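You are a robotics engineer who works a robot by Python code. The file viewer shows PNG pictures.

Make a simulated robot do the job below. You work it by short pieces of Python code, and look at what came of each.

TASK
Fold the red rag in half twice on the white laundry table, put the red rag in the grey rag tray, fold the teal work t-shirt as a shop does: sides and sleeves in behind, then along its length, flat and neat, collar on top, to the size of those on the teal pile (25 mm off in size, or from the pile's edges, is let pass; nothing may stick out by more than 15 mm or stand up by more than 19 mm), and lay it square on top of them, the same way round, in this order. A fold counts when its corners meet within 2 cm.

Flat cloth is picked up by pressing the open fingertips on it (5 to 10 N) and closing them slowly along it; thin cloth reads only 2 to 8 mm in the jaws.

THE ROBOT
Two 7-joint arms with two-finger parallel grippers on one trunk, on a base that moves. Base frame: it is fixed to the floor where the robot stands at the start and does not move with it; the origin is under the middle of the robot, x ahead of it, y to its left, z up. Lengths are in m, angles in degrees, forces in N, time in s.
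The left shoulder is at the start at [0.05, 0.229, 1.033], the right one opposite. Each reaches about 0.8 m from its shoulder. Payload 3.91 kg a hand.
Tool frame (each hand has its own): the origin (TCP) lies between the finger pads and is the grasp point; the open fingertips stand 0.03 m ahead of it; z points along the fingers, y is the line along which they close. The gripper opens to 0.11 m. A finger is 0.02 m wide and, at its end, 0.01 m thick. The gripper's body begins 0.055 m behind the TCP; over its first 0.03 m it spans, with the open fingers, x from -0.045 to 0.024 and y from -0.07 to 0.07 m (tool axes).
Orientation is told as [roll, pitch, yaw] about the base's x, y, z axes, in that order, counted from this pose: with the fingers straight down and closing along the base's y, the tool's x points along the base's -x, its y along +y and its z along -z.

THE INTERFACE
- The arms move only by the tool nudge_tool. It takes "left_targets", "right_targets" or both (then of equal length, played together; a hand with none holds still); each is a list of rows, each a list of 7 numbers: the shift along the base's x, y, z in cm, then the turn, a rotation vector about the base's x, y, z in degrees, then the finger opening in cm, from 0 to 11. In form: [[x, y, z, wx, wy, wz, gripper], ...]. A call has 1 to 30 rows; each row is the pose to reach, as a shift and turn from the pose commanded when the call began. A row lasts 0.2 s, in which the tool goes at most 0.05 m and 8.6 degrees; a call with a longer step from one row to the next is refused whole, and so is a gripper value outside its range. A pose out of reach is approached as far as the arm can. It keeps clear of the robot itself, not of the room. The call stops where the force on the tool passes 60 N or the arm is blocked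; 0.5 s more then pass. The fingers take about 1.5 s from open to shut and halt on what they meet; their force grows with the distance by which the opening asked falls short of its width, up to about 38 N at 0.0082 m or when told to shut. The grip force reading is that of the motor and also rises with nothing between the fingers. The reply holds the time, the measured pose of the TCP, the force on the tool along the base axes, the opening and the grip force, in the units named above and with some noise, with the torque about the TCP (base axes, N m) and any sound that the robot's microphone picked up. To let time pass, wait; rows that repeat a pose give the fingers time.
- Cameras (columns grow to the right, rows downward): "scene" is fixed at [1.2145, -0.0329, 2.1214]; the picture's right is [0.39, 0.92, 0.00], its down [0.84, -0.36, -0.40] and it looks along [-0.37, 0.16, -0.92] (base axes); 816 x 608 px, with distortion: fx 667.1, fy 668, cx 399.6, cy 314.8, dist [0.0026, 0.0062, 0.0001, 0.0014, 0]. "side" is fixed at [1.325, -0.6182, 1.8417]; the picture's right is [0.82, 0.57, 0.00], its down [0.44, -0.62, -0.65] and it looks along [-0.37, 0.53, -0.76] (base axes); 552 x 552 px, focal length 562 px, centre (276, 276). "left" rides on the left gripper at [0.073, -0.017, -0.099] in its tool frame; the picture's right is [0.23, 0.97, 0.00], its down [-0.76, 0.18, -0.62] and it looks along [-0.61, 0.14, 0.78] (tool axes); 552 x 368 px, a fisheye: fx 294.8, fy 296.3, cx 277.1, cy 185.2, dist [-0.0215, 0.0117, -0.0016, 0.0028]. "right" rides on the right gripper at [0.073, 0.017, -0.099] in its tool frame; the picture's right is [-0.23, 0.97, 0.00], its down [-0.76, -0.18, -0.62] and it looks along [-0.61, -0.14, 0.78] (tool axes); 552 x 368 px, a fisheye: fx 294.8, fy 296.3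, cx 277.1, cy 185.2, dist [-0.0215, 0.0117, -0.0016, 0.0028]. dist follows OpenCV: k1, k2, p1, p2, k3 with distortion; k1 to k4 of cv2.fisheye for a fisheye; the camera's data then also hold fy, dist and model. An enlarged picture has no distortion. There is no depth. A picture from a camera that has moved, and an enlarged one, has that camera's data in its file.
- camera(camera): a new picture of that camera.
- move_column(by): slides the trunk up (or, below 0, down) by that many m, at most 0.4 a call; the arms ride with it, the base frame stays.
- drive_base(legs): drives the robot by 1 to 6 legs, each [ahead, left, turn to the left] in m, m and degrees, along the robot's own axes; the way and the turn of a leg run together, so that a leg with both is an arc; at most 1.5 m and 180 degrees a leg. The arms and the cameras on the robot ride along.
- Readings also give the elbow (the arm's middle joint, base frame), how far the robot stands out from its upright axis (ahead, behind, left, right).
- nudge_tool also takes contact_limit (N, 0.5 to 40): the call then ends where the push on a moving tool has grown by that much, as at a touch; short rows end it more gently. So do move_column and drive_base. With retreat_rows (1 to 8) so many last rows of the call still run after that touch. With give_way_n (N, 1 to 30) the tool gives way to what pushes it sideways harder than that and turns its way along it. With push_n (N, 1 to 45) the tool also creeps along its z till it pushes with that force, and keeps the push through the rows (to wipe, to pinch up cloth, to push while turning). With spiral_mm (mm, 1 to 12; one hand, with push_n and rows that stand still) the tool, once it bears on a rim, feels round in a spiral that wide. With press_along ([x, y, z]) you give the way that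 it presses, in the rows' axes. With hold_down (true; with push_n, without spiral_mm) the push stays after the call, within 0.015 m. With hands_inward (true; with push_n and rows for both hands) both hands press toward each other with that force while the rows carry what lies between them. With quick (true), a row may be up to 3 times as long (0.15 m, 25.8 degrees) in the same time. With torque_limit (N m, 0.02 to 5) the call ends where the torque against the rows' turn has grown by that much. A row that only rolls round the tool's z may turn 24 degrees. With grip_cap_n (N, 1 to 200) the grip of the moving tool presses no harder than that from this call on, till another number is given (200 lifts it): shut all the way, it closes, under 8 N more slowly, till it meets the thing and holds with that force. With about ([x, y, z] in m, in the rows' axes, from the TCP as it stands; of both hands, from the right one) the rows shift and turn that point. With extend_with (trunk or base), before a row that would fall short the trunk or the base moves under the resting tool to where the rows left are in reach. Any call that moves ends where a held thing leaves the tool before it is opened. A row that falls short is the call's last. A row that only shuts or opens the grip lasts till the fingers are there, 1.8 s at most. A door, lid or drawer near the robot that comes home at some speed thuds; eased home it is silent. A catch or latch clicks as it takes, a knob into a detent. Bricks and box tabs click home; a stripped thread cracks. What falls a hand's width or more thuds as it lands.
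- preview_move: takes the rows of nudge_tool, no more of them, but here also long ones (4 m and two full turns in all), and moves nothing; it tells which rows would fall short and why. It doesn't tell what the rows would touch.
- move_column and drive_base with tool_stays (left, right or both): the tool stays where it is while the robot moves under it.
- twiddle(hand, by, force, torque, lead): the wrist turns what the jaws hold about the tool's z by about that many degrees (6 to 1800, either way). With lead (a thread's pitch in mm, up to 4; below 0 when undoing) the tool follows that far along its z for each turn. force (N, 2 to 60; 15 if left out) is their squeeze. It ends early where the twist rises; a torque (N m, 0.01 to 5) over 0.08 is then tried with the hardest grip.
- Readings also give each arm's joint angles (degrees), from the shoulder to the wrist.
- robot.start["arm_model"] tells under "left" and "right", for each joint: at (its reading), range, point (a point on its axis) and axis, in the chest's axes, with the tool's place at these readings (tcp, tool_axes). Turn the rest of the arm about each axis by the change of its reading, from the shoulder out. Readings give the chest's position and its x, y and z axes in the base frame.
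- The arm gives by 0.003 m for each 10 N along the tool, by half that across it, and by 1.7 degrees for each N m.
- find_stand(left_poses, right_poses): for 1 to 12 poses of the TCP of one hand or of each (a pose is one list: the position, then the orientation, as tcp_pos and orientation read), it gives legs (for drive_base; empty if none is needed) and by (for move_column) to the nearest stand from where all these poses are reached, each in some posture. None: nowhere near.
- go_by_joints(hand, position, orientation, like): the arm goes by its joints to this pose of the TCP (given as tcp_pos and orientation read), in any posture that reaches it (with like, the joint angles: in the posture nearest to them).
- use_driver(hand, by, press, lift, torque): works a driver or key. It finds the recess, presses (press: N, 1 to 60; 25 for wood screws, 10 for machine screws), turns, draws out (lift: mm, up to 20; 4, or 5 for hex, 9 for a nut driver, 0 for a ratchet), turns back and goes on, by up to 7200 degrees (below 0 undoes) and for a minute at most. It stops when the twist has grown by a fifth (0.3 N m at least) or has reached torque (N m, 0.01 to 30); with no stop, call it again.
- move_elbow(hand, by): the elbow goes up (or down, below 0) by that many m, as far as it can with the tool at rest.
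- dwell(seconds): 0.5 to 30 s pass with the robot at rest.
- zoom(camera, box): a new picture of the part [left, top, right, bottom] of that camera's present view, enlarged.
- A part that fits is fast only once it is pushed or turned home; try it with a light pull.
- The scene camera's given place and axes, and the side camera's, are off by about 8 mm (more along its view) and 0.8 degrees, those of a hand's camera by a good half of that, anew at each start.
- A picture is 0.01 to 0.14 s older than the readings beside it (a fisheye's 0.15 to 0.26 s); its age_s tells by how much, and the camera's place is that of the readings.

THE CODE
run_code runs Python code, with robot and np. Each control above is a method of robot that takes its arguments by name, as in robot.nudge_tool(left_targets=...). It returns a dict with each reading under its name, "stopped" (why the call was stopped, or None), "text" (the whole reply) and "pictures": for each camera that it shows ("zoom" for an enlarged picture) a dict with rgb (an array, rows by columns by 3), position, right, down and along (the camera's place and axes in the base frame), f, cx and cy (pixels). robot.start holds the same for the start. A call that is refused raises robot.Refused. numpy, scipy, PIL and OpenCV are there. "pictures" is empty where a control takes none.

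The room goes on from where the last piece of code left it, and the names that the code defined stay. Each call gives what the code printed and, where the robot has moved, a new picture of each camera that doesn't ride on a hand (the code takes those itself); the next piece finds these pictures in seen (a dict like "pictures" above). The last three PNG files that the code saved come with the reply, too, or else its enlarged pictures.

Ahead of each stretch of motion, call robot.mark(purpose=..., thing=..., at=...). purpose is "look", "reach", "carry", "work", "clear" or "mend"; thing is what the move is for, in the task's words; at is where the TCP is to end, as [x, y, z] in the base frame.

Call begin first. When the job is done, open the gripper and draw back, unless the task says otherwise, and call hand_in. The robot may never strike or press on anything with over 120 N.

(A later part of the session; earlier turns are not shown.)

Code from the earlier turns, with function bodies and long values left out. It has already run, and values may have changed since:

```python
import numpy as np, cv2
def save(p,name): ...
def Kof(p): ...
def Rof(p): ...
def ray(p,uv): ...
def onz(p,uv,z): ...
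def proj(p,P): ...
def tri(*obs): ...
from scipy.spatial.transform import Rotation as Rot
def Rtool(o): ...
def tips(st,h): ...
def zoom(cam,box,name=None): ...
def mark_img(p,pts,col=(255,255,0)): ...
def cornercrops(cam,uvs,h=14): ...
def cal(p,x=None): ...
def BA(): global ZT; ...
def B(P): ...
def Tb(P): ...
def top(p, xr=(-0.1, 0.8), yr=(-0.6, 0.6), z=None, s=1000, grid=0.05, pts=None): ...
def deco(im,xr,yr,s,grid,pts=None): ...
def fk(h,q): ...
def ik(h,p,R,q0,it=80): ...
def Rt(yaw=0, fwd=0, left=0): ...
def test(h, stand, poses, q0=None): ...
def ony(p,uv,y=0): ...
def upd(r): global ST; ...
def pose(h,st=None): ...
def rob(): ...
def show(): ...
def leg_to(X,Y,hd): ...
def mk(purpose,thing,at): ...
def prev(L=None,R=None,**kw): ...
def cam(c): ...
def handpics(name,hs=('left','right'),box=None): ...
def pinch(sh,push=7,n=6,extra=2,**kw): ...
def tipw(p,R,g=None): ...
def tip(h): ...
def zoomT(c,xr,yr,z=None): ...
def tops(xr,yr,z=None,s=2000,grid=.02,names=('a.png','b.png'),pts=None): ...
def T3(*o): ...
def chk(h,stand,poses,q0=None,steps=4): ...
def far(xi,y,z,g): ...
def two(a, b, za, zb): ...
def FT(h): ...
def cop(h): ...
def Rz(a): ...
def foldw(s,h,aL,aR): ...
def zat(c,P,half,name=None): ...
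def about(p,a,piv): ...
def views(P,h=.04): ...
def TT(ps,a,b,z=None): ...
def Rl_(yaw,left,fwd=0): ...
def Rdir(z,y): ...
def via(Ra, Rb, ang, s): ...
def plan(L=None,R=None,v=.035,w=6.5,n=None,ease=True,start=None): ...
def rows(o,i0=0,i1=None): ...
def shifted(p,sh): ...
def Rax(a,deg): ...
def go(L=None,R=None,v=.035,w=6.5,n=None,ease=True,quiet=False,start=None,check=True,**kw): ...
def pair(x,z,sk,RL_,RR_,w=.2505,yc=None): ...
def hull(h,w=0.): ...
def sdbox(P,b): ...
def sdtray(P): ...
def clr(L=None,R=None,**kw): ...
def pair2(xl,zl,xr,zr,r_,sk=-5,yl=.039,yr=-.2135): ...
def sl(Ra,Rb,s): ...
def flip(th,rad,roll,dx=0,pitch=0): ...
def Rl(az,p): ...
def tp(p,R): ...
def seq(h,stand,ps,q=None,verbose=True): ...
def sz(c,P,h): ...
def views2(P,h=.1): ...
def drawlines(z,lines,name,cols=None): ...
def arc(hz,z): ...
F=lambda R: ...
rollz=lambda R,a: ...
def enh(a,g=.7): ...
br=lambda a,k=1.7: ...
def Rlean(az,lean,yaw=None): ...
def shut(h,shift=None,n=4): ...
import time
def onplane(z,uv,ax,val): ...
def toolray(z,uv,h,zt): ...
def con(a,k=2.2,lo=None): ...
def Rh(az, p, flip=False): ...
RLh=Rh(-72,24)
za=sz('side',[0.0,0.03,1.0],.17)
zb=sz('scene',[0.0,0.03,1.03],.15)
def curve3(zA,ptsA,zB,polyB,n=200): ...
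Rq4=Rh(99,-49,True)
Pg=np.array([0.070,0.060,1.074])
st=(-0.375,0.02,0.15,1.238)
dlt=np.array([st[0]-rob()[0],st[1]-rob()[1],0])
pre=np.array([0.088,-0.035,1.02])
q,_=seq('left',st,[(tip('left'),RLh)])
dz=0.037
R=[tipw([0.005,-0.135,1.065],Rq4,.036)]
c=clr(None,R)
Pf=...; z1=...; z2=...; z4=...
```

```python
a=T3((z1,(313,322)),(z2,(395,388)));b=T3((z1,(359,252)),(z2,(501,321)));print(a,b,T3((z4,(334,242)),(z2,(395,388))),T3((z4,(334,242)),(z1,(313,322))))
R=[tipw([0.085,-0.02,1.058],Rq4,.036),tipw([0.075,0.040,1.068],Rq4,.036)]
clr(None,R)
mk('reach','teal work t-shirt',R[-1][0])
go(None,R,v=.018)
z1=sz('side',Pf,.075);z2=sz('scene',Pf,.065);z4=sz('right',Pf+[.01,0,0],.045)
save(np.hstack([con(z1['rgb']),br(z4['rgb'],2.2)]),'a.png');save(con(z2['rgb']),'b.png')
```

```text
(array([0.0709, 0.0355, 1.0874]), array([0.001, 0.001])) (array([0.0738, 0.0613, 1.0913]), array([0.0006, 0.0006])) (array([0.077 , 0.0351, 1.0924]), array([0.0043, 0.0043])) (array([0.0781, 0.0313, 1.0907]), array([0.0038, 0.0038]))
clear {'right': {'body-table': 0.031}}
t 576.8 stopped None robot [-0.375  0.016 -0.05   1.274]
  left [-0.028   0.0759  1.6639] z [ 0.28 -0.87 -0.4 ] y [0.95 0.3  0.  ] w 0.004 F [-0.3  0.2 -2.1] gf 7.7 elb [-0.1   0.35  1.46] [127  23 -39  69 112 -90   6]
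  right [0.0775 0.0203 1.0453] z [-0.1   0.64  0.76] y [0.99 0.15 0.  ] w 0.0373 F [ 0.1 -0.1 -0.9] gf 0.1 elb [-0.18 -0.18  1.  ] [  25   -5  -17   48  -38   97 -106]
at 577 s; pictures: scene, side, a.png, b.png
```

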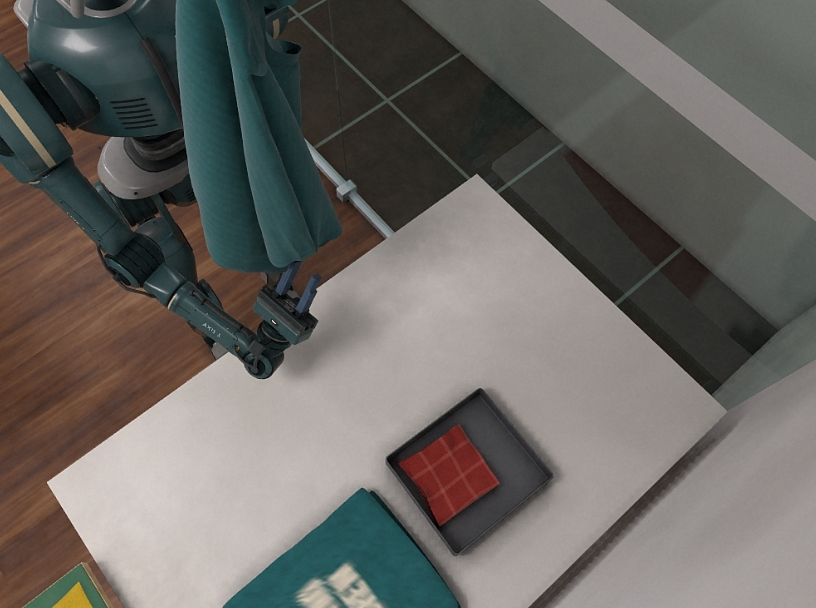

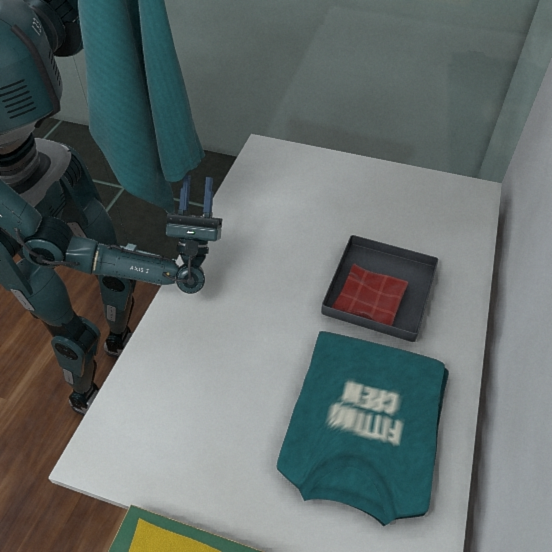

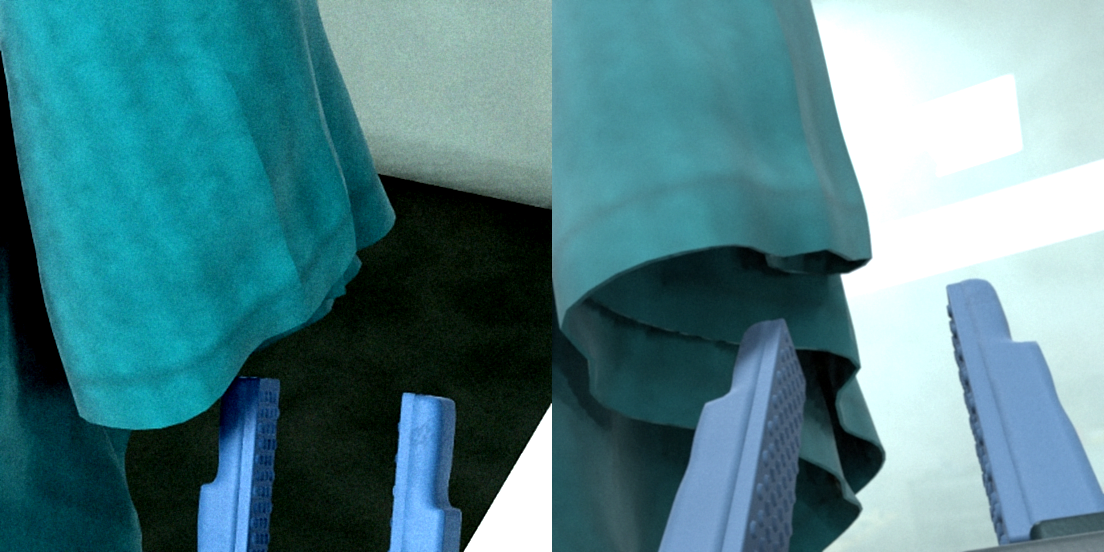

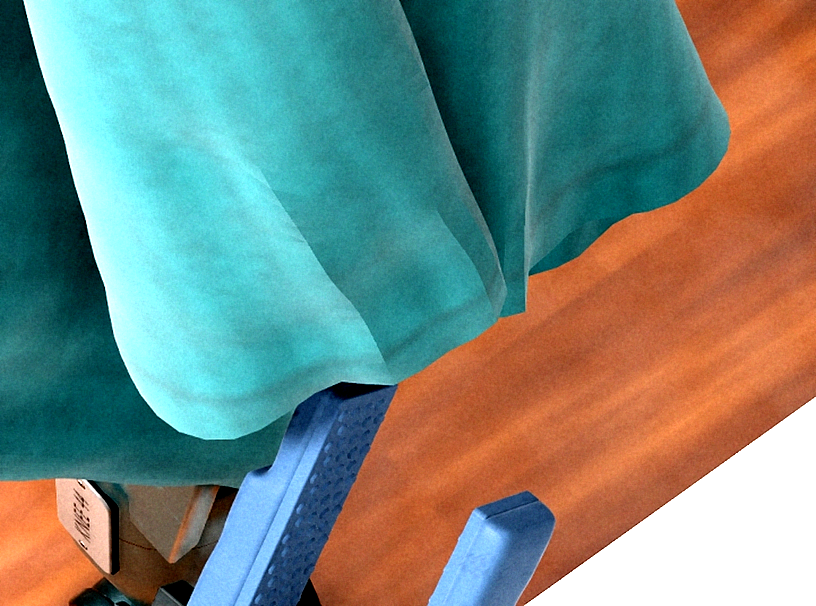

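```python
for nm,uv,z in (('apex',(560,325),1.069),('o1',(640,265),1.078),('dip',(740,246),1.086),('o3',(830,252),1.087),('notch',(870,260),1.088),('ridge',(845,272),1.091),('ret1',(790,272),1.091),('ret2',(765,258),1.091),('fr0',(590,298),1.085),('fr1',(680,334),1.078),('fr2',(770,348),1.072),('f1',(856,364),1.066)):
    print(nm,[onplane(z4,(uv[0]-552,uv[1]),2,z+dd).round(3) for dd in (0,.005)])
p,Rm=pose('right')
print('inner tip',[(p+Rm@np.array([x,-.0187,.03])).round(3) for x in (-.01,.01)],[np.array(proj(cal(z4),B([p+Rm@np.array([x,-.0187,.03])]))).ravel().round()+[552,0] for x in (-.01,.01)])
print('seen by fixed cams',T3((z1,(277,378)),(z2,(398,385))),T3((z1,(401,394)),(z2,(477,508))),[(p+Rm@np.array([x,.0187,.03])).round(3) for x in (-.01,.01)])
```

```text
apex [array([ 0.029, -0.012,  1.069]), array([ 0.02 , -0.002,  1.074])]
o1 [array([ 0.046, -0.008,  1.078]), array([ 0.04 , -0.   ,  1.083])]
dip [array([0.058, 0.01 , 1.086]), array([0.054, 0.019, 1.091])]
o3 [array([0.073, 0.026, 1.087]), array([0.07 , 0.036, 1.092])]
notch [array([0.08 , 0.038, 1.088]), array([0.077, 0.049, 1.093])]
ridge [array([0.07 , 0.048, 1.091]), array([0.067, 0.058, 1.096])]
ret1 [array([0.058, 0.039, 1.091]), array([0.054, 0.049, 1.096])]
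ret2 [array([0.056, 0.027, 1.091]), array([0.052, 0.037, 1.096])]
fr0 [array([0.018, 0.01 , 1.085]), array([0.01 , 0.019, 1.09 ])]
fr1 [array([0.03 , 0.029, 1.078]), array([0.022, 0.04 , 1.083])]
fr2 [array([0.05 , 0.039, 1.072]), array([0.043, 0.053, 1.077])]
f1 [array([0.068, 0.051, 1.066]), array([0.063, 0.068, 1.071])]
inner tip [array([0.055, 0.044, 1.061]), array([0.057, 0.029, 1.075])] [array([802., 387.]), array([780., 322.])]
seen by fixed cams (array([0.0545, 0.0434, 1.0576]), array([0.0001, 0.0001])) (array([0.0943, 0.0361, 1.0683]), array([0.0001, 0.0001])) [array([0.092, 0.05 , 1.062]), array([0.094, 0.035, 1.075])]
at 577 s; pictures: none, as the robot has not moved
```

```python
Rq5=Rh(80,-54,True);Pg=np.array([0.069,0.044,1.114])
R=[tipw(Pg-Rq5[:,2]*.04+[0,0.006,-.008],Rq5,.04),tipw(Pg,Rq5,.04)]
clr(None,R);print(prev(None,R)['text'])
mk('reach','teal work t-shirt',R[-1][0])
go(None,R,v=.012,w=5)
z1=sz('side',Pf,.075);z2=sz('scene',Pf,.065);z4=sz('right',Pf+[.01,0,0.01],.04)
save(np.hstack([con(z1['rgb']),br(z4['rgb'],2.2)]),'a.png');save(con(z2['rgb']),'b.png')
```

```text
clear {'right': {'body-table': 0.034}}
6 rows; every row is in reach
every row is in reach
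t 579.0 stopped None robot [-0.375  0.016 -0.05   1.274]
  left [-0.028   0.0758  1.6639] z [ 0.28 -0.87 -0.4 ] y [0.95 0.3  0.  ] w 0.004 F [-0.3  0.1 -2. ] gf 7.4 elb [-0.1   0.35  1.46] [127  23 -39  69 112 -90   6]
  right [0.0669 0.0263 1.0906] z [0.1  0.59 0.8 ] y [ 0.99 -0.17 -0.  ] w 0.0403 F [ 0.   0.1 -0.9] gf 0.1 elb [-0.24 -0.18  0.98] [  13   -5  -18   72  -33   77 -116]
at 580 s; pictures: scene, side, a.png, b.png
```

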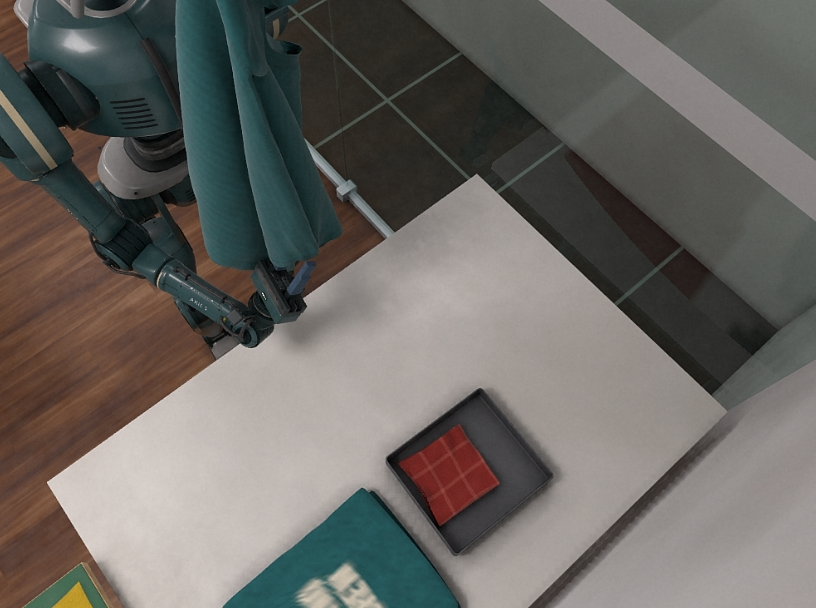

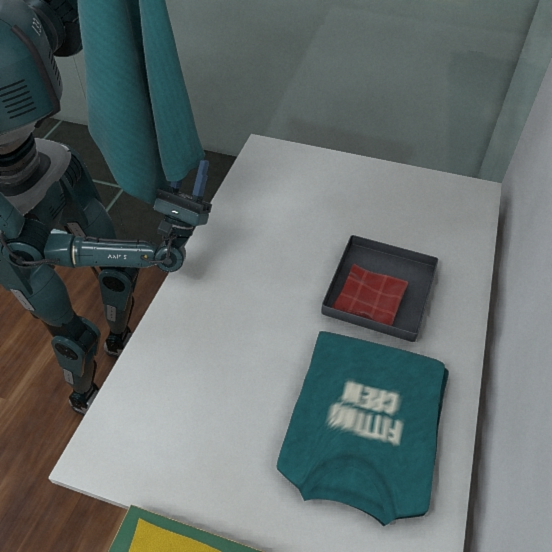

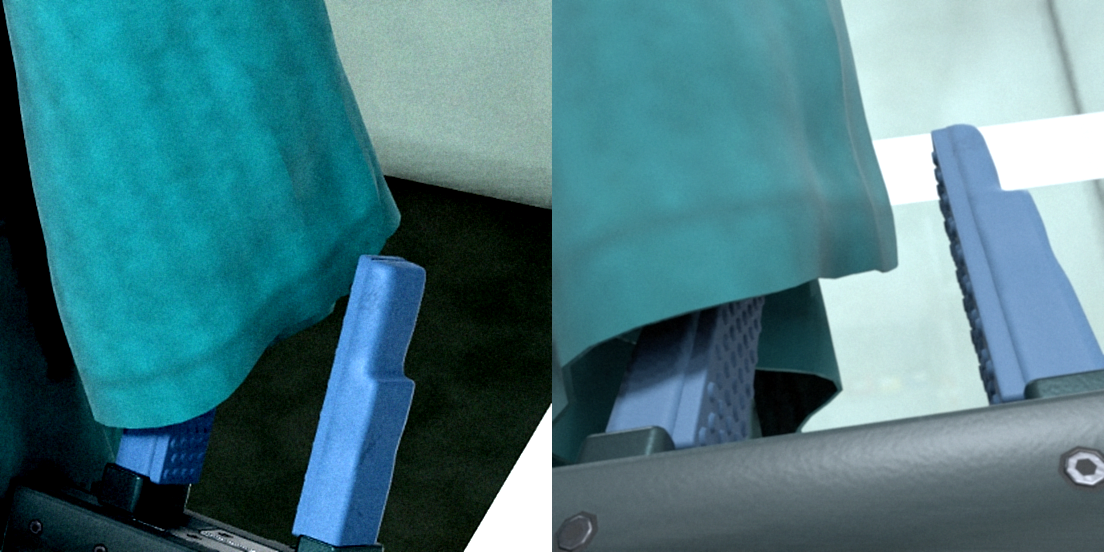

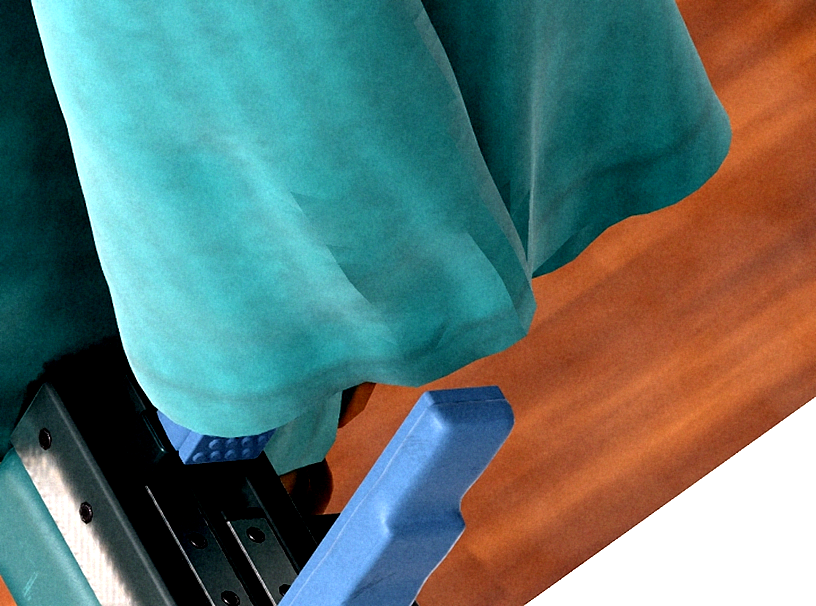

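```python
mk('reach','teal work t-shirt',pose('right')[0]+[.004,.008,0])
go(None,[tipw(tip('right')+[.005,.008,.002],Rq5,0)],n=4,quiet=True)
r=upd(robot.nudge_tool(right_targets=[[0,0,0,0,0,0,0]]));show()
z1=sz('side',Pf,.075);z2=sz('scene',Pf,.065);z4=sz('right',Pf+[.01,0,0.01],.04)
save(np.hstack([con(z1['rgb']),br(z4['rgb'],2.2)]),'a.png');save(con(z2['rgb']),'b.png')
```

```text
t 581.1 stopped None robot [-0.375  0.016 -0.05   1.274]
  left [-0.028   0.0759  1.6639] z [ 0.28 -0.87 -0.4 ] y [0.95 0.3  0.  ] w 0.004 F [-0.3 -0.  -1.8] gf 7.5 elb [-0.1   0.35  1.46] [127  23 -39  69 112 -90   6]
  right [0.0713 0.0344 1.0922] z [0.1  0.58 0.81] y [ 0.99 -0.17  0.  ] w 0.003 F [-0.2  0.3 -0.5] gf 8.3 elb [-0.23 -0.18  0.98] [  15   -5  -20   70  -32   76 -118]
at 582 s; pictures: scene, side, a.png, b.png
```

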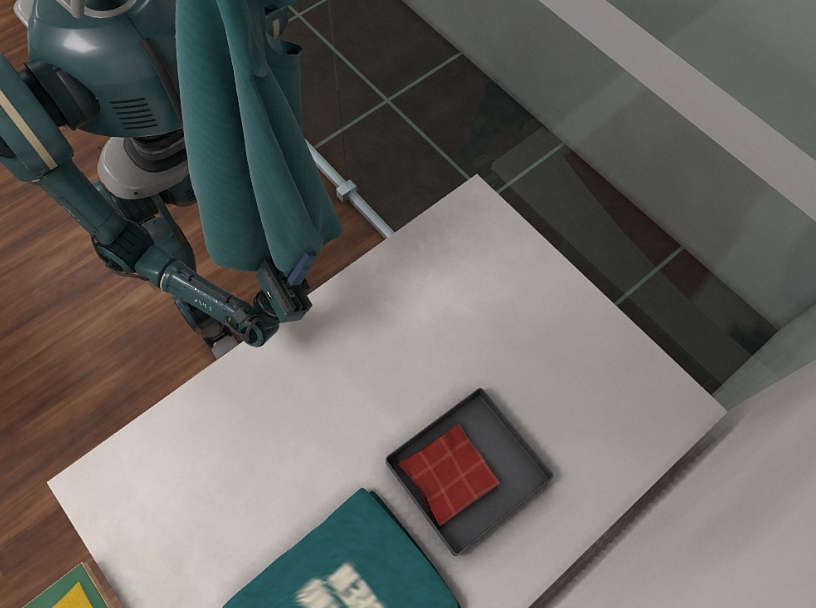

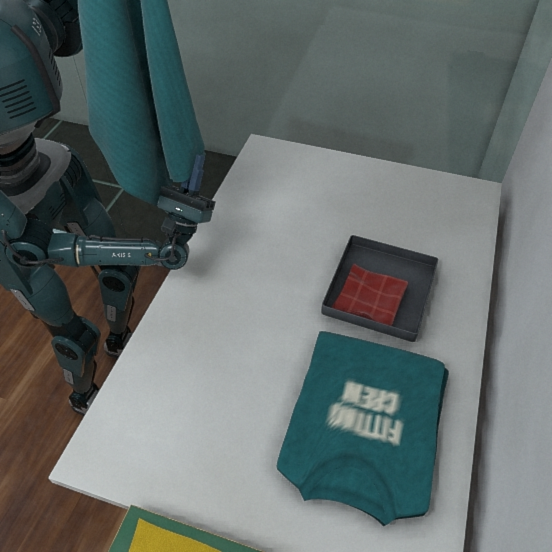

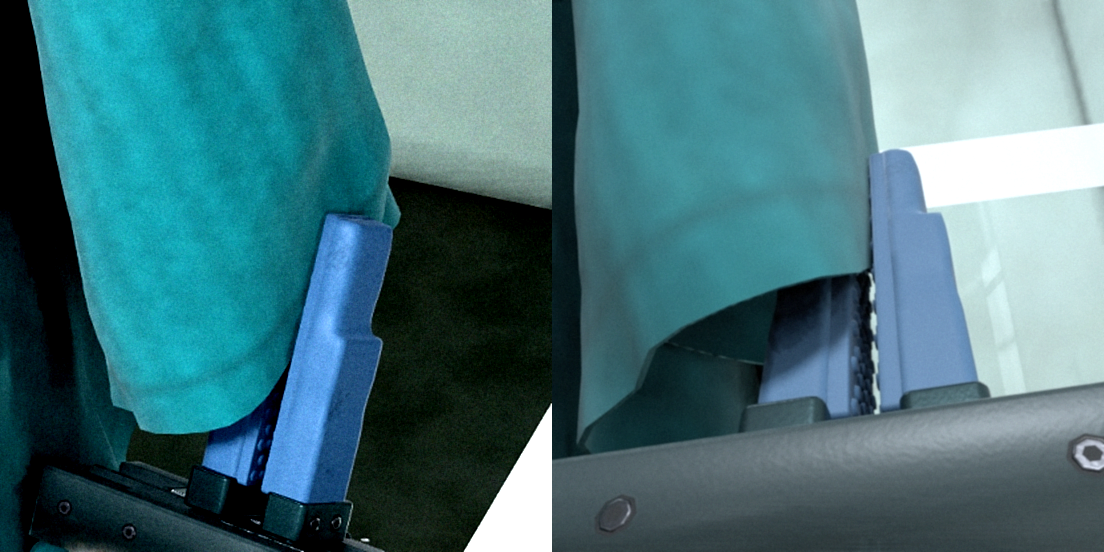

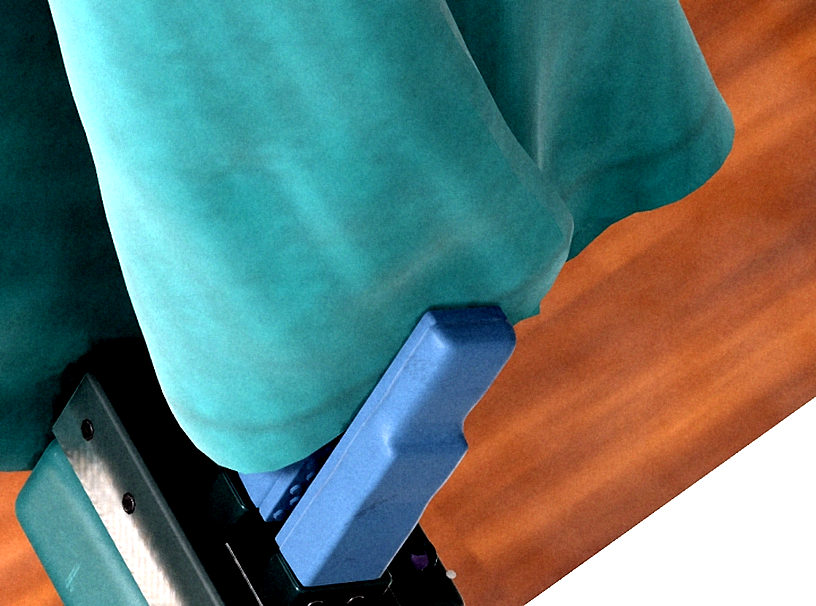

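```python
def Rg(az,p,roll,h='right'):
    # roll 0: closing axis level with the camera on top; roll about the fingers
    return rollz(Rh(az,p,True),roll)
st=tuple(rob())
for az,p in ((54,40),(75,35),(35,45),(90,45)):
  for roll in (-45,-70,-90,-110,-130):
    ps=[([0.05,-0.15,1.15],Rg(70,-15,roll*.3)),([0.0,-0.33,1.2],Rg(az,15,roll*.7)),([0.0,-0.33,1.1],Rg(az,p,roll)),([0.2,-0.33,0.88],Rg(az,p,roll))]
    q,o=seq('right',st,ps,verbose=False);print(az,p,roll,round(max(x[0] for x in o),3),round(min(x[1] for x in o)),q.round(),'y',Rg(az,p,roll)[:,1].round(2))
```

```text
54 40 -45 0.0 24 [  32.   44.  -29.   57.  -78.   60. -123.] y [ 0.84 -0.05  0.54]
54 40 -70 0.0 24 [  31.   42.  -24.   57.  -82.   62. -148.] y [0.63 0.29 0.72]
54 40 -90 0.0 5 [  29.   40.  -18.   57.  -88.   65. -167.] y [0.38 0.52 0.77]
54 40 -110 0.038 3 [  25.   42.  -18.   68.  -97.   61. -169.] y [0.08 0.69 0.72]
54 40 -130 0.065 3 [  34.   57.  -49.   79.  -93.   39. -169.] y [-0.23  0.78  0.59]
75 35 -45 0.007 6 [  57.   30.  -28.    8.  -84.   86. -161.] y [0.79 0.21 0.58]
75 35 -70 0.022 3 [  44.   34.  -17.   34.  -90.   84. -169.] y [0.47 0.43 0.77]
75 35 -90 0.062 3 [  35.   41.  -24.   52.  -85.   75. -169.] y [0.15 0.55 0.82]
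75 35 -110 0.105 3 [  28.   45.  -23.   66.  -93.   68. -169.] y [-0.19  0.61  0.77]
75 35 -130 0.131 3 [  43.   60.  -62.   81.  -92.   38. -169.] y [-0.51  0.59  0.63]
35 45 -45 0.078 3 [ -63.  140.    6.   87.   56.   17. -169.] y [ 0.82 -0.29  0.5 ]
35 45 -70 0.082 3 [ -63.  135.   13.   89.   25.   10. -169.] y [0.74 0.1  0.66]
35 45 -90 0.084 3 [ -63.  132.   16.   91.    3.    5. -169.] y [0.58 0.41 0.71]
35 45 -110 0.0 12 [  23.   47.  -27.   75. -100.   46. -152.] y [0.35 0.66 0.66]
35 45 -130 0.002 3 [  32.   55.  -46.   76.  -90.   36. -169.] y [0.08 0.84 0.54]
90 45 -45 0.019 6 [  62.   27.  -30.    8.  -99.   89. -166.] y [0.71 0.5  0.5 ]
90 45 -70 0.041 3 [  49.   35.  -30.   36.  -95.   87. -169.] y [0.34 0.66 0.66]
90 45 -90 0.081 3 [  47.   45.  -45.   53.  -84.   76. -169.] y [0.   0.71 0.71]
90 45 -110 0.123 3 [  47.   52.  -55.   67.  -86.   64. -169.] y [-0.34  0.66  0.66]
90 45 -130 0.15 3 [  77.   59. -108.   84.  -92.   30. -169.] y [-0.64  0.54  0.54]
at 582 s; pictures: none, as the robot has not moved
```

```python
RL1=rollz(Rh(-72,28),-45);RR1=Rg(60,12,-70)
L=[tipw([-0.035,0.10,1.62],sl(RLh,RL1,.3),0),tipw([-0.055,0.19,1.53],sl(RLh,RL1,.7),0),tipw([-0.07,0.265,1.42],RL1,0)]
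R=[tipw([0.06,-0.06,1.14],Rg(75,-35,-12),0),tipw([0.0,-0.20,1.24],Rg(68,-10,-40),0),tipw([-0.07,-0.265,1.42],RR1,0)]
o=plan(L,R);dd=[np.linalg.norm((a[:3]+.03*(Rot.from_rotvec(a[3:6]).as_matrix()@pose('left')[1])[:,2])-(b[:3]+.03*(Rot.from_rotvec(b[3:6]).as_matrix()@pose('right')[1])[:,2])) for a,b in zip(o['left'],o['right'])];print(np.round(dd,3))
print(prev(L,R)['text'])
q,_=seq('left',tuple(rob()),[(w[0]+w[1][:,2]*.03,w[1]) for w in L])
q,_=seq('right',tuple(rob()),[(w[0]+w[1][:,2]*.03,w[1]) for w in R])
```

```text
[0.544 0.541 0.535 0.528 0.521 0.515 0.509 0.503 0.497 0.493 0.491 0.49  0.489 0.49  0.493 0.498 0.506 0.516 0.525 0.53 ]
19 rows; every row is in reach
every row is in reach
   [-0.035  0.1    1.62 ] err 0.0 marg 23 [123.  32. -38.  79. 117. -92.  21.] elb [-0.11  0.4   1.43]
   [-0.055  0.19   1.53 ] err 0.0 marg 23 [108.  53. -32.  97. 128. -92.  36.] elb [-0.15  0.49  1.35]
   [-0.07   0.265  1.42 ] err 0.0003 marg 19 [ 78.  83. -22. 111. 145. -84.  26.] elb [-0.28  0.55  1.28]
   [ 0.06 -0.06  1.14] err 0.0 marg 37 [   5.   14.   -9.   99.  -41.   62. -108.] elb [-0.28 -0.29  0.98]
   [ 0.   -0.2   1.24] err 0.0001 marg 19 [ -9.  44.  24. 125. -45.  57. -99.] elb [-0.34 -0.43  1.06]
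   [-0.07  -0.265  1.42 ] err 0.0001 marg 24 [ -0.  74.  60. 120. -42.  74. -85.] elb [-0.32 -0.52  1.21]
at 582 s; pictures: scene, side
```

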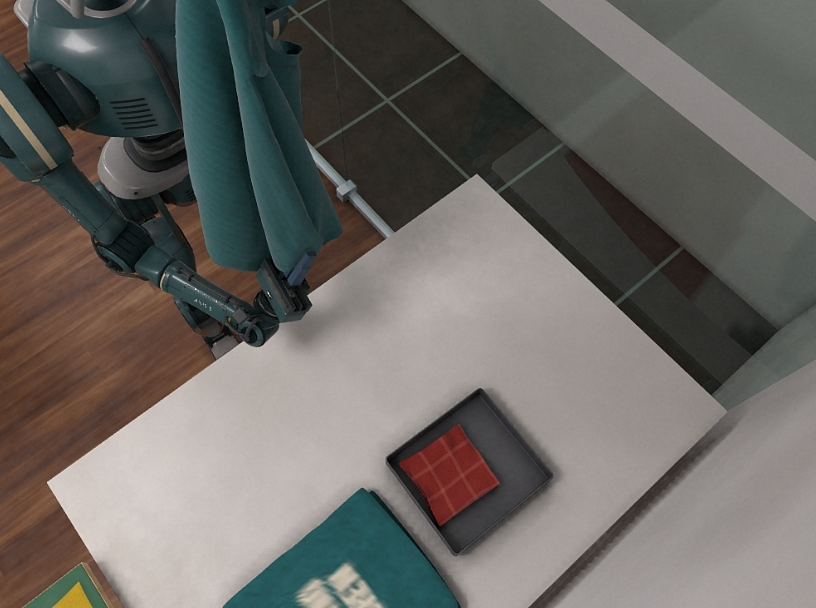

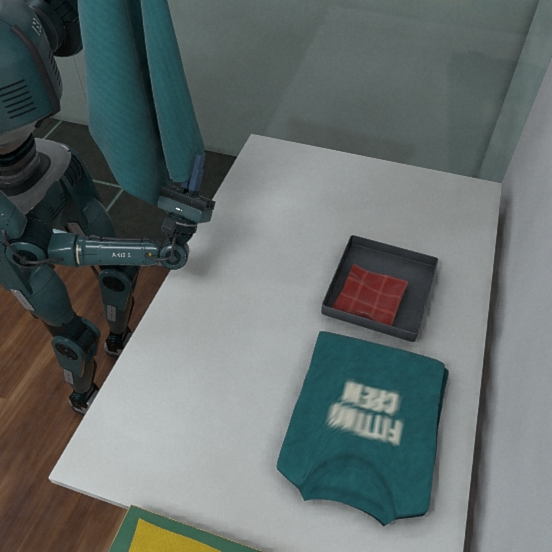

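```python
st=(-0.45,-0.125,0,1.274);dl=np.array([st[0]-rob()[0],st[1]-rob()[1],0])
L=[tipw([-0.09,-0.035,1.615],sl(RLh,RL1,.3),0),tipw([-0.08,0.055,1.525],sl(RLh,RL1,.7),0),tipw([-0.07,0.135,1.42],RL1,0)]
R=[tipw([-0.005,-0.195,1.14],Rg(75,-35,-12),0),tipw([-0.04,-0.335,1.24],Rg(68,-10,-40),0),tipw([-0.07,-0.395,1.42],RR1,0)]
q,_=seq('left',st,[(w[0]+w[1][:,2]*.03,w[1]) for w in L]+[([-0.05,0.14,1.25],RL1),([0.15,0.14,1.08],RL1),([0.31,0.14,0.90],RL1)])
q,_=seq('right',st,[(w[0]+w[1][:,2]*.03,w[1]) for w in R]+[([-0.05,-0.41,1.28],RR1),([0.15,-0.41,1.12],Rg(50,25,-75)),([0.31,-0.41,0.93],Rg(45,35,-75))])
```

```text
[-0.09  -0.035  1.615] err 0.0 marg 22 [122.  32. -38.  77. 116. -93.  18.] elb [-0.18  0.26  1.43]
   [-0.08   0.055  1.525] err 0.0 marg 22 [106.  51. -34.  91. 125. -93.  28.] elb [-0.21  0.34  1.35]
   [-0.07   0.135  1.42 ] err 0.0 marg 26 [ 83.  71. -29.  99. 134. -89.  23.] elb [-0.29  0.39  1.28]
   [-0.05  0.14  1.25] err 0.0001 marg 18 [ 49.  92. -35. 112. 146. -63. -12.] elb [-0.39  0.41  1.29]
   [0.15 0.14 1.08] err 0.0 marg 41 [ 56.  48. -44.  61. 120. -74. -30.] elb [-0.21  0.32  1.16]
   [0.31 0.14 0.9 ] err 0.0943 marg 6 [ 64.  19. -44.   8. 114. -60. -61.] elb [-0.13  0.19  1.16]
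   [-0.005 -0.195  1.14 ] err 0.0 marg 36 [   7.   13.  -10.   97.  -41.   62. -108.] elb [-0.35 -0.42  0.98]
   [-0.04  -0.335  1.24 ] err 0.0001 marg 24 [ -0.  44.  16. 120. -48.  56. -99.] elb [-0.38 -0.57  1.06]
   [-0.07  -0.395  1.42 ] err 0.0 marg 31 [ 23.  82.  24. 113. -42.  64. -94.] elb [-0.37 -0.66  1.25]
   [-0.05 -0.41  1.28] err 0.0 marg 26 [   6.   56.   33.  118.  -60.   74. -103.] elb [-0.37 -0.62  1.11]
   [ 0.15 -0.41  1.12] err 0.0001 marg 51 [  36.   48.  -15.   86.  -83.   62. -121.] elb [-0.26 -0.58  1.12]
   [ 0.31 -0.41  0.93] err 0.0296 marg 4 [  66.   17.  -24.    6.  -91.   51. -163.] elb [-0.12 -0.44  1.17]
at 582 s; pictures: none, as the robot has not moved
```

```python
mk('carry','teal work t-shirt',L[-1][0])
r=upd(robot.drive_base(legs=[leg_to(-0.45,-0.125,0)]));show()
print(np.linalg.norm(tip('left')-tip('right')))
go(L,R,v=.028)
time.sleep(2.5)
z1=sz('side',[-0.07,-0.12,1.1],.45);z2=sz('scene',[-0.07,-0.12,1.15],.36);z5=cam('left');z4=cam('right')
save(br(z1['rgb'],1.6),'a.png');save(br(z2['rgb'],1.5),'b.png');save(br(np.hstack([z5['rgb'],z4['rgb']]),1.4),'c.png')
```

```text
t 583.9 stopped None robot [-0.447 -0.124 -0.15   1.274]
  left [-0.1008 -0.0621  1.6638] z [ 0.28 -0.87 -0.4 ] y [0.95 0.3  0.  ] w 0.004 F [-0.4  0.1 -2.1] gf 7.5 elb [-0.17  0.21  1.46] [127  23 -39  69 112 -90   6]
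  right [-0.0019 -0.1043  1.0919] z [0.1  0.58 0.81] y [ 0.99 -0.17  0.  ] w 0.003 F [ 0.   0.4 -0.4] gf 8.6 elb [-0.3  -0.32  0.98] [  15   -5  -20   70  -32   76 -118]
0.5438327624431468
t 588.9 stopped None robot [-0.448 -0.125 -0.15   1.274]
  left [-0.079   0.158   1.4343] z [ 0.27 -0.84 -0.47] y [ 0.57  0.53 -0.63] w 0.004 F [-0.3 -0.3 -1.3] gf 7.3 elb [-0.29  0.39  1.28] [ 84  72 -30 100 135 -89  23]
  right [-0.0855 -0.4215  1.4259] z [ 0.49  0.85 -0.21] y [ 0.39 -0.    0.92] w 0.003 F [-0.   0.2 -0.7] gf 8.0 elb [-0.37 -0.66  1.25] [ 14  83  32 113 -41  64 -95]
at 590 s; pictures: scene, side, a.png, b.png, c.png
```

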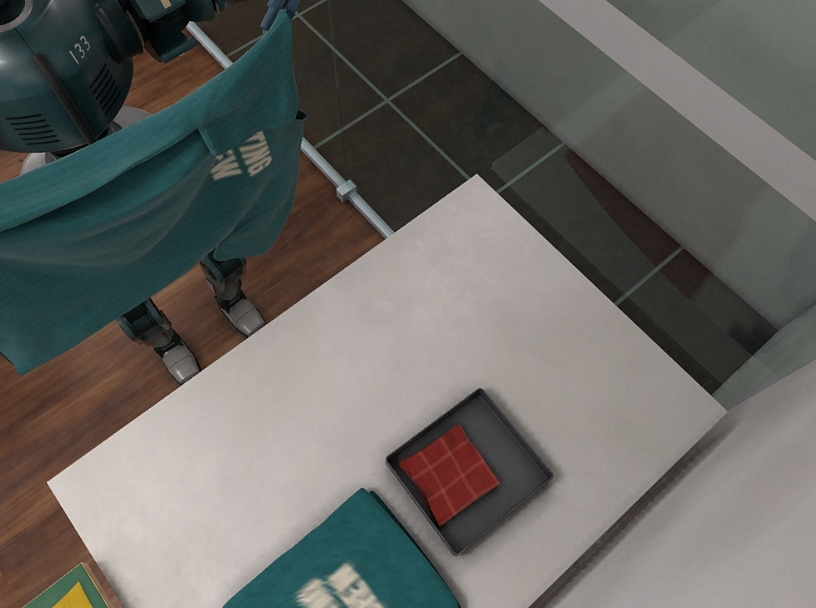

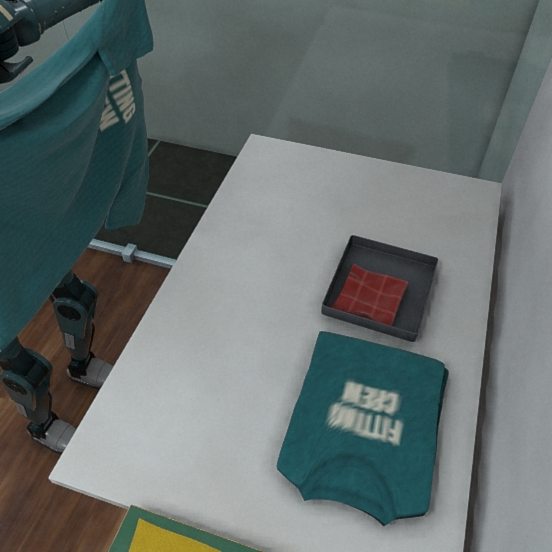

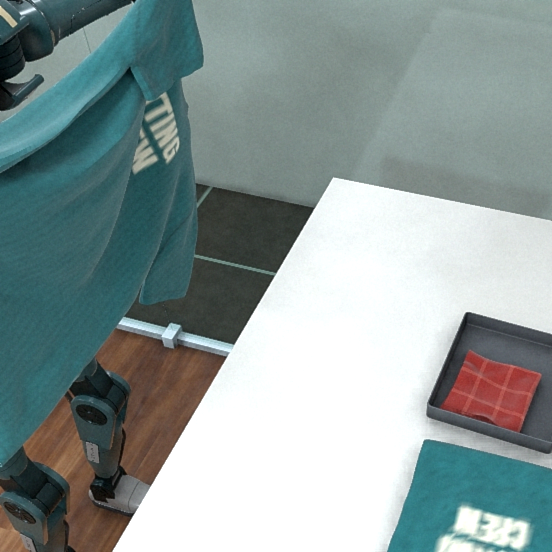

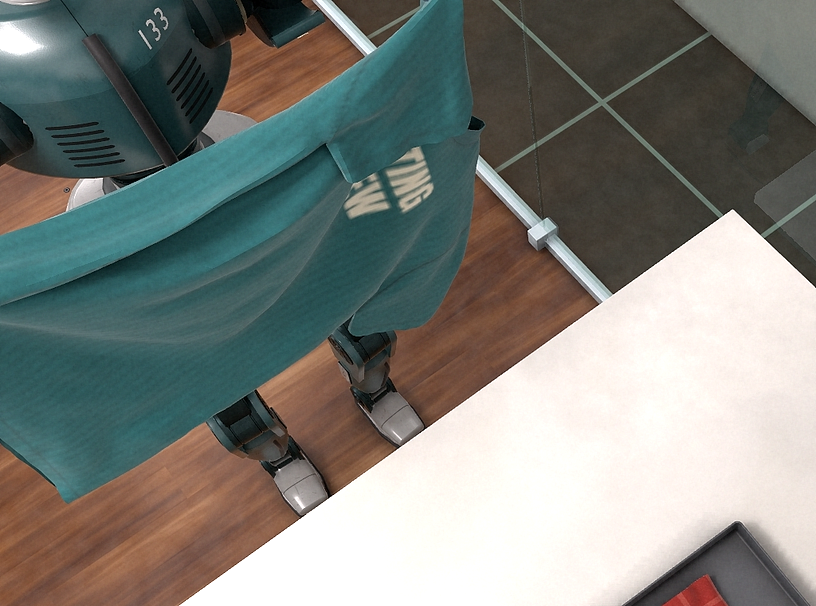

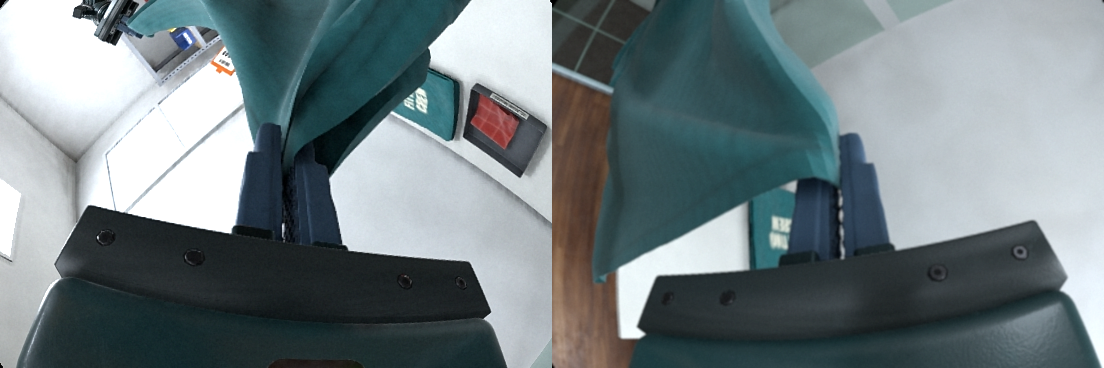

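```python
RR2=Rg(58,15,-85)
L=[tipw([-0.065,0.155,1.27],RL1,0)];R=[tipw([-0.065,-0.415,1.29],RR2,0)]
print(prev(L,R)['text'])
mk('carry','teal work t-shirt',L[-1][0])
go(L,R,v=.022)
time.sleep(2)
z1=sz('side',[-0.07,-0.12,0.98],.45);z2=sz('scene',[-0.07,-0.12,1.03],.38);z5=cam('left');z4=cam('right')
save(br(z1['rgb'],1.6),'a.png');save(br(z2['rgb'],1.5),'b.png');save(br(np.hstack([z5['rgb'],z4['rgb']]),1.4),'c.png')
```

```text
5 rows; every row is in reach
every row is in reach
t 592.1 stopped None robot [-0.448 -0.125 -0.15   1.273]
  left [-0.0734  0.1802  1.2842] z [ 0.27 -0.84 -0.47] y [ 0.57  0.54 -0.62] w 0.004 F [-0.5 -1.  -1.2] gf 7.2 elb [-0.41  0.41  1.3 ] [ 55  97 -39 112 151 -66 -13]
  right [-0.0797 -0.44    1.2987] z [ 0.51  0.82 -0.26] y [0.21 0.18 0.96] w 0.003 F [ 0.   0.8 -0.6] gf 8.5 elb [-0.38 -0.63  1.13] [   2   59   39  121  -59   75 -113]
at 593 s; pictures: scene, side, a.png, b.png, c.png
```

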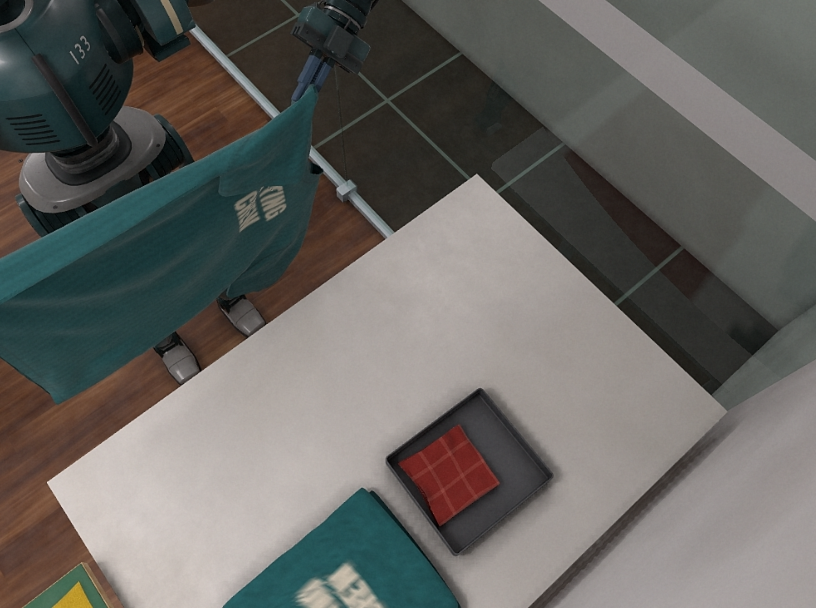

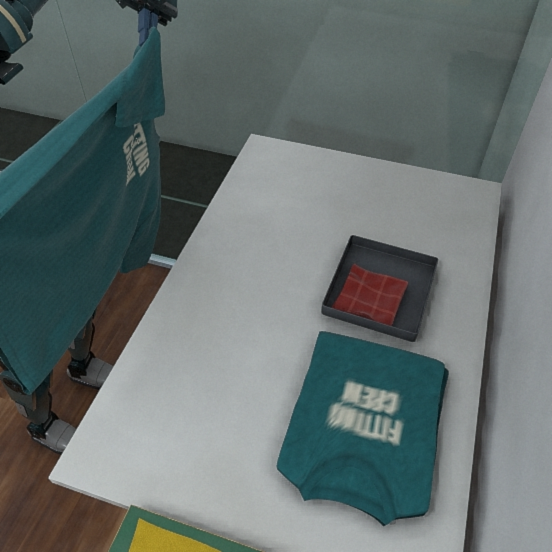

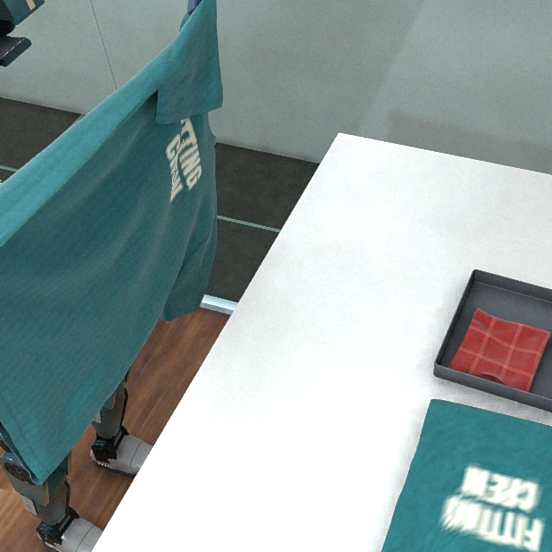

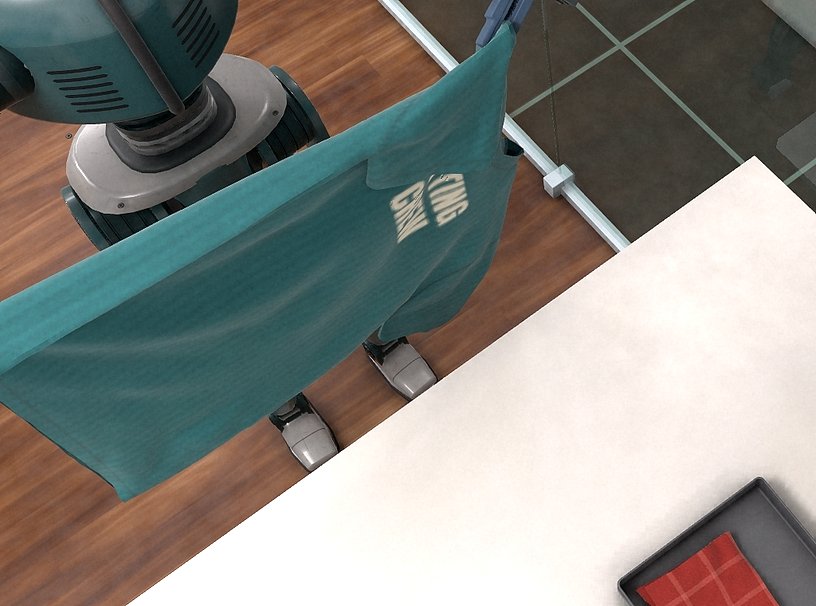

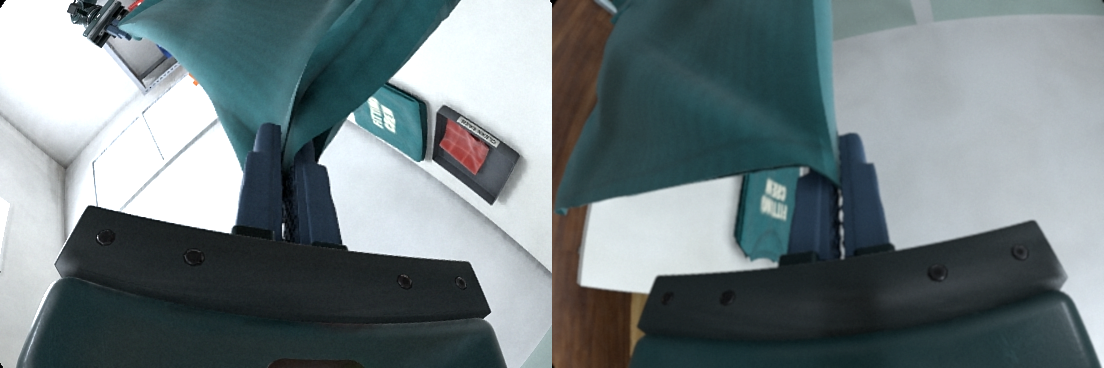

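```python
K={}
for nm,a,b in (('hem bottom',(38,484),(122,500)),('low sl under',(162,318),(381,338)),('low sl top',(198,310),(441,326)),('HPS up',(214,138),(522,152)),('up sl under',(157,123),(372,187)),('up sl top',(222,106),(497,168)),('armpit up',(156,90),(367,158)),('print C',(174,198),(399,241)),('print G',(192,183),(452,222))):
    K[nm]=T3((z1,a),(z2,b));print(nm,K[nm])
print(tip('left'),tip('right'))
z7=sz('right',tip('right')+[0.0,0.02,-.02],.07);z8=sz('left',[-0.065,-0.35,1.25],.15);z9=sz('scene',[-0.06,0.12,0.95],.2)
save(br(z7['rgb'],1.8),'a.png');save(br(z8['rgb'],1.8),'b.png');save(con(z9['rgb']),'c.png')
```

```text
hem bottom (array([-0.0829, -0.4494,  0.8848]), array([0.0003, 0.0003]))
low sl under (array([-0.1076, -0.0703,  0.8085]), array([0.0033, 0.0033]))
low sl top (array([-0.0977,  0.0171,  0.7414]), array([0.0011, 0.0011]))
HPS up (array([-0.1068,  0.2049,  1.0052]), array([0., 0.]))
up sl under (array([-0.0551, -0.0158,  1.1948]), array([0.0016, 0.0016]))
up sl top (array([-0.0247,  0.119 ,  1.1424]), array([0.0028, 0.0028]))
armpit up (array([-0.0484, -0.0107,  1.2474]), array([0.0002, 0.0002]))
print C (array([-0.0714, -0.0035,  1.0441]), array([0.0016, 0.0016]))
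print G (array([-0.0772,  0.0693,  1.0131]), array([0.0035, 0.0035]))
[-0.0652  0.155   1.27  ] [-0.0645 -0.4153  1.2909]
at 593 s; pictures: a.png, b.png, c.png
```

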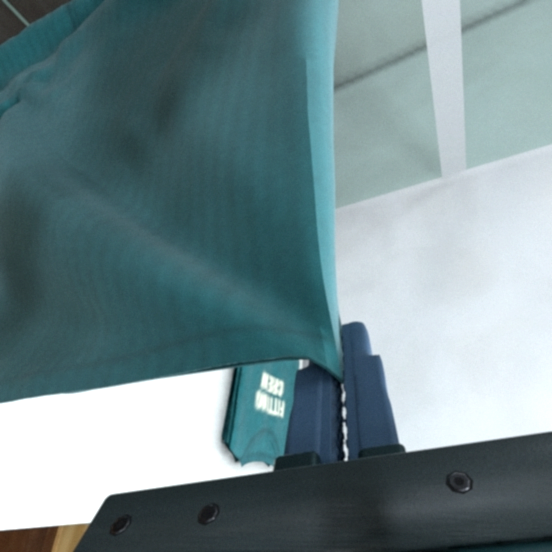

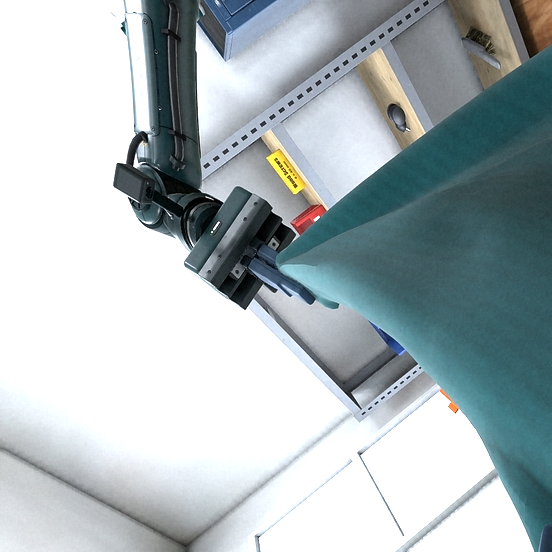

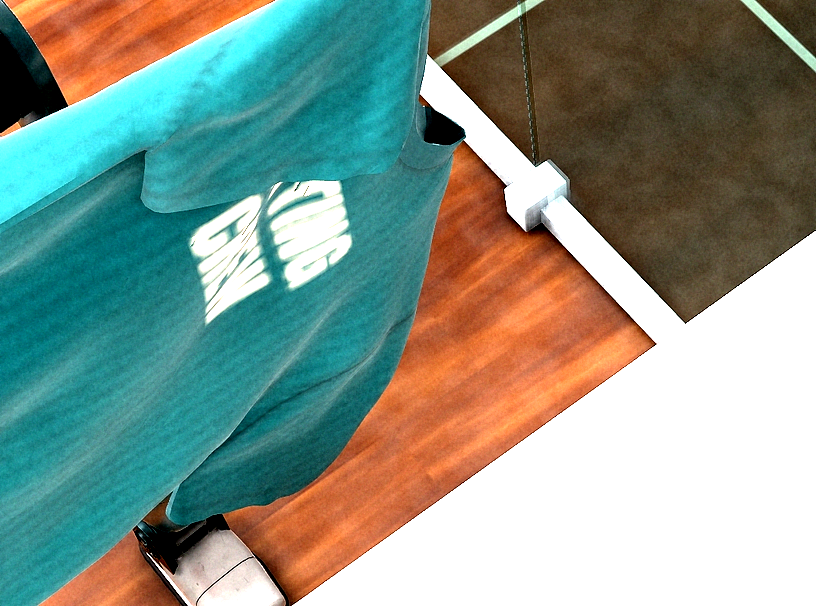

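```python
RL2=rollz(Rh(-68,32),-50);RR3=Rg(52,22,-85)
st=(-0.448,-0.125,0,1.10)
La=[tipw([-0.03,0.158,1.03],RL2,0),tipw([0.05,0.159,0.995],RL2,0),tipw([0.13,0.16,0.985],RL2,0)]
Ra=[tipw([-0.025,-0.417,1.04],sl(RR2,RR3,.5),0),tipw([0.06,-0.418,1.0],RR3,0),tipw([0.145,-0.418,0.985],RR3,0)]
q,_=seq('left',st,[(tip('left')+[0,0,-.173],RL1)]+[(w[0]+w[1][:,2]*.03,w[1]) for w in La])
q,_=seq('right',st,[(tip('right')+[0,0,-.173],RR2)]+[(w[0]+w[1][:,2]*.03,w[1]) for w in Ra])
```

```text
[-0.065  0.155  1.097] err 0.0 marg 14 [ 55.  96. -39. 112. 150. -67. -13.] elb [-0.41  0.41  1.13]
   [-0.03   0.158  1.03 ] err 0.0 marg 23 [ 48.  92. -40. 111. 141. -60.  -9.] elb [-0.39  0.41  1.11]
   [0.05  0.159 0.995] err 0.0 marg 37 [ 52.  73. -41.  95. 127. -67.  -6.] elb [-0.31  0.4   1.05]
   [0.13  0.16  0.985] err 0.0 marg 40 [ 62.  57. -44.  74. 118. -75. -10.] elb [-0.23  0.36  1.03]
   [-0.064 -0.415  1.118] err 0.0 marg 23 [   2.   59.   39.  121.  -59.   75. -113.] elb [-0.38 -0.63  0.95]
   [-0.025 -0.417  1.04 ] err 0.0 marg 25 [  -2.   55.   30.  119.  -68.   70. -121.] elb [-0.39 -0.61  0.93]
   [ 0.06  -0.418  1.   ] err 0.0 marg 39 [  16.   59.    4.  105.  -74.   63. -125.] elb [-0.33 -0.62  0.95]
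   [ 0.145 -0.418  0.985] err 0.0 marg 41 [  38.   49.  -12.   85.  -80.   66. -131.] elb [-0.26 -0.59  0.95]
at 593 s; pictures: none, as the robot has not moved
```

```python
import inspect
show()
print(rob())
```

```text
t 592.1 stopped None robot [-0.448 -0.125 -0.15   1.273]
  left [-0.0734  0.1802  1.2842] z [ 0.27 -0.84 -0.47] y [ 0.57  0.54 -0.62] w 0.004 F [-0.5 -1.  -1.2] gf 7.2 elb [-0.41  0.41  1.3 ] [ 55  97 -39 112 151 -66 -13]
  right [-0.0797 -0.44    1.2987] z [ 0.51  0.82 -0.26] y [0.21 0.18 0.96] w 0.003 F [ 0.   0.8 -0.6] gf 8.5 elb [-0.38 -0.63  1.13] [   2   59   39  121  -59   75 -113]
[-0.4477 -0.1249 -0.15    1.2733]
at 593 s; pictures: none, as the robot has not moved
```

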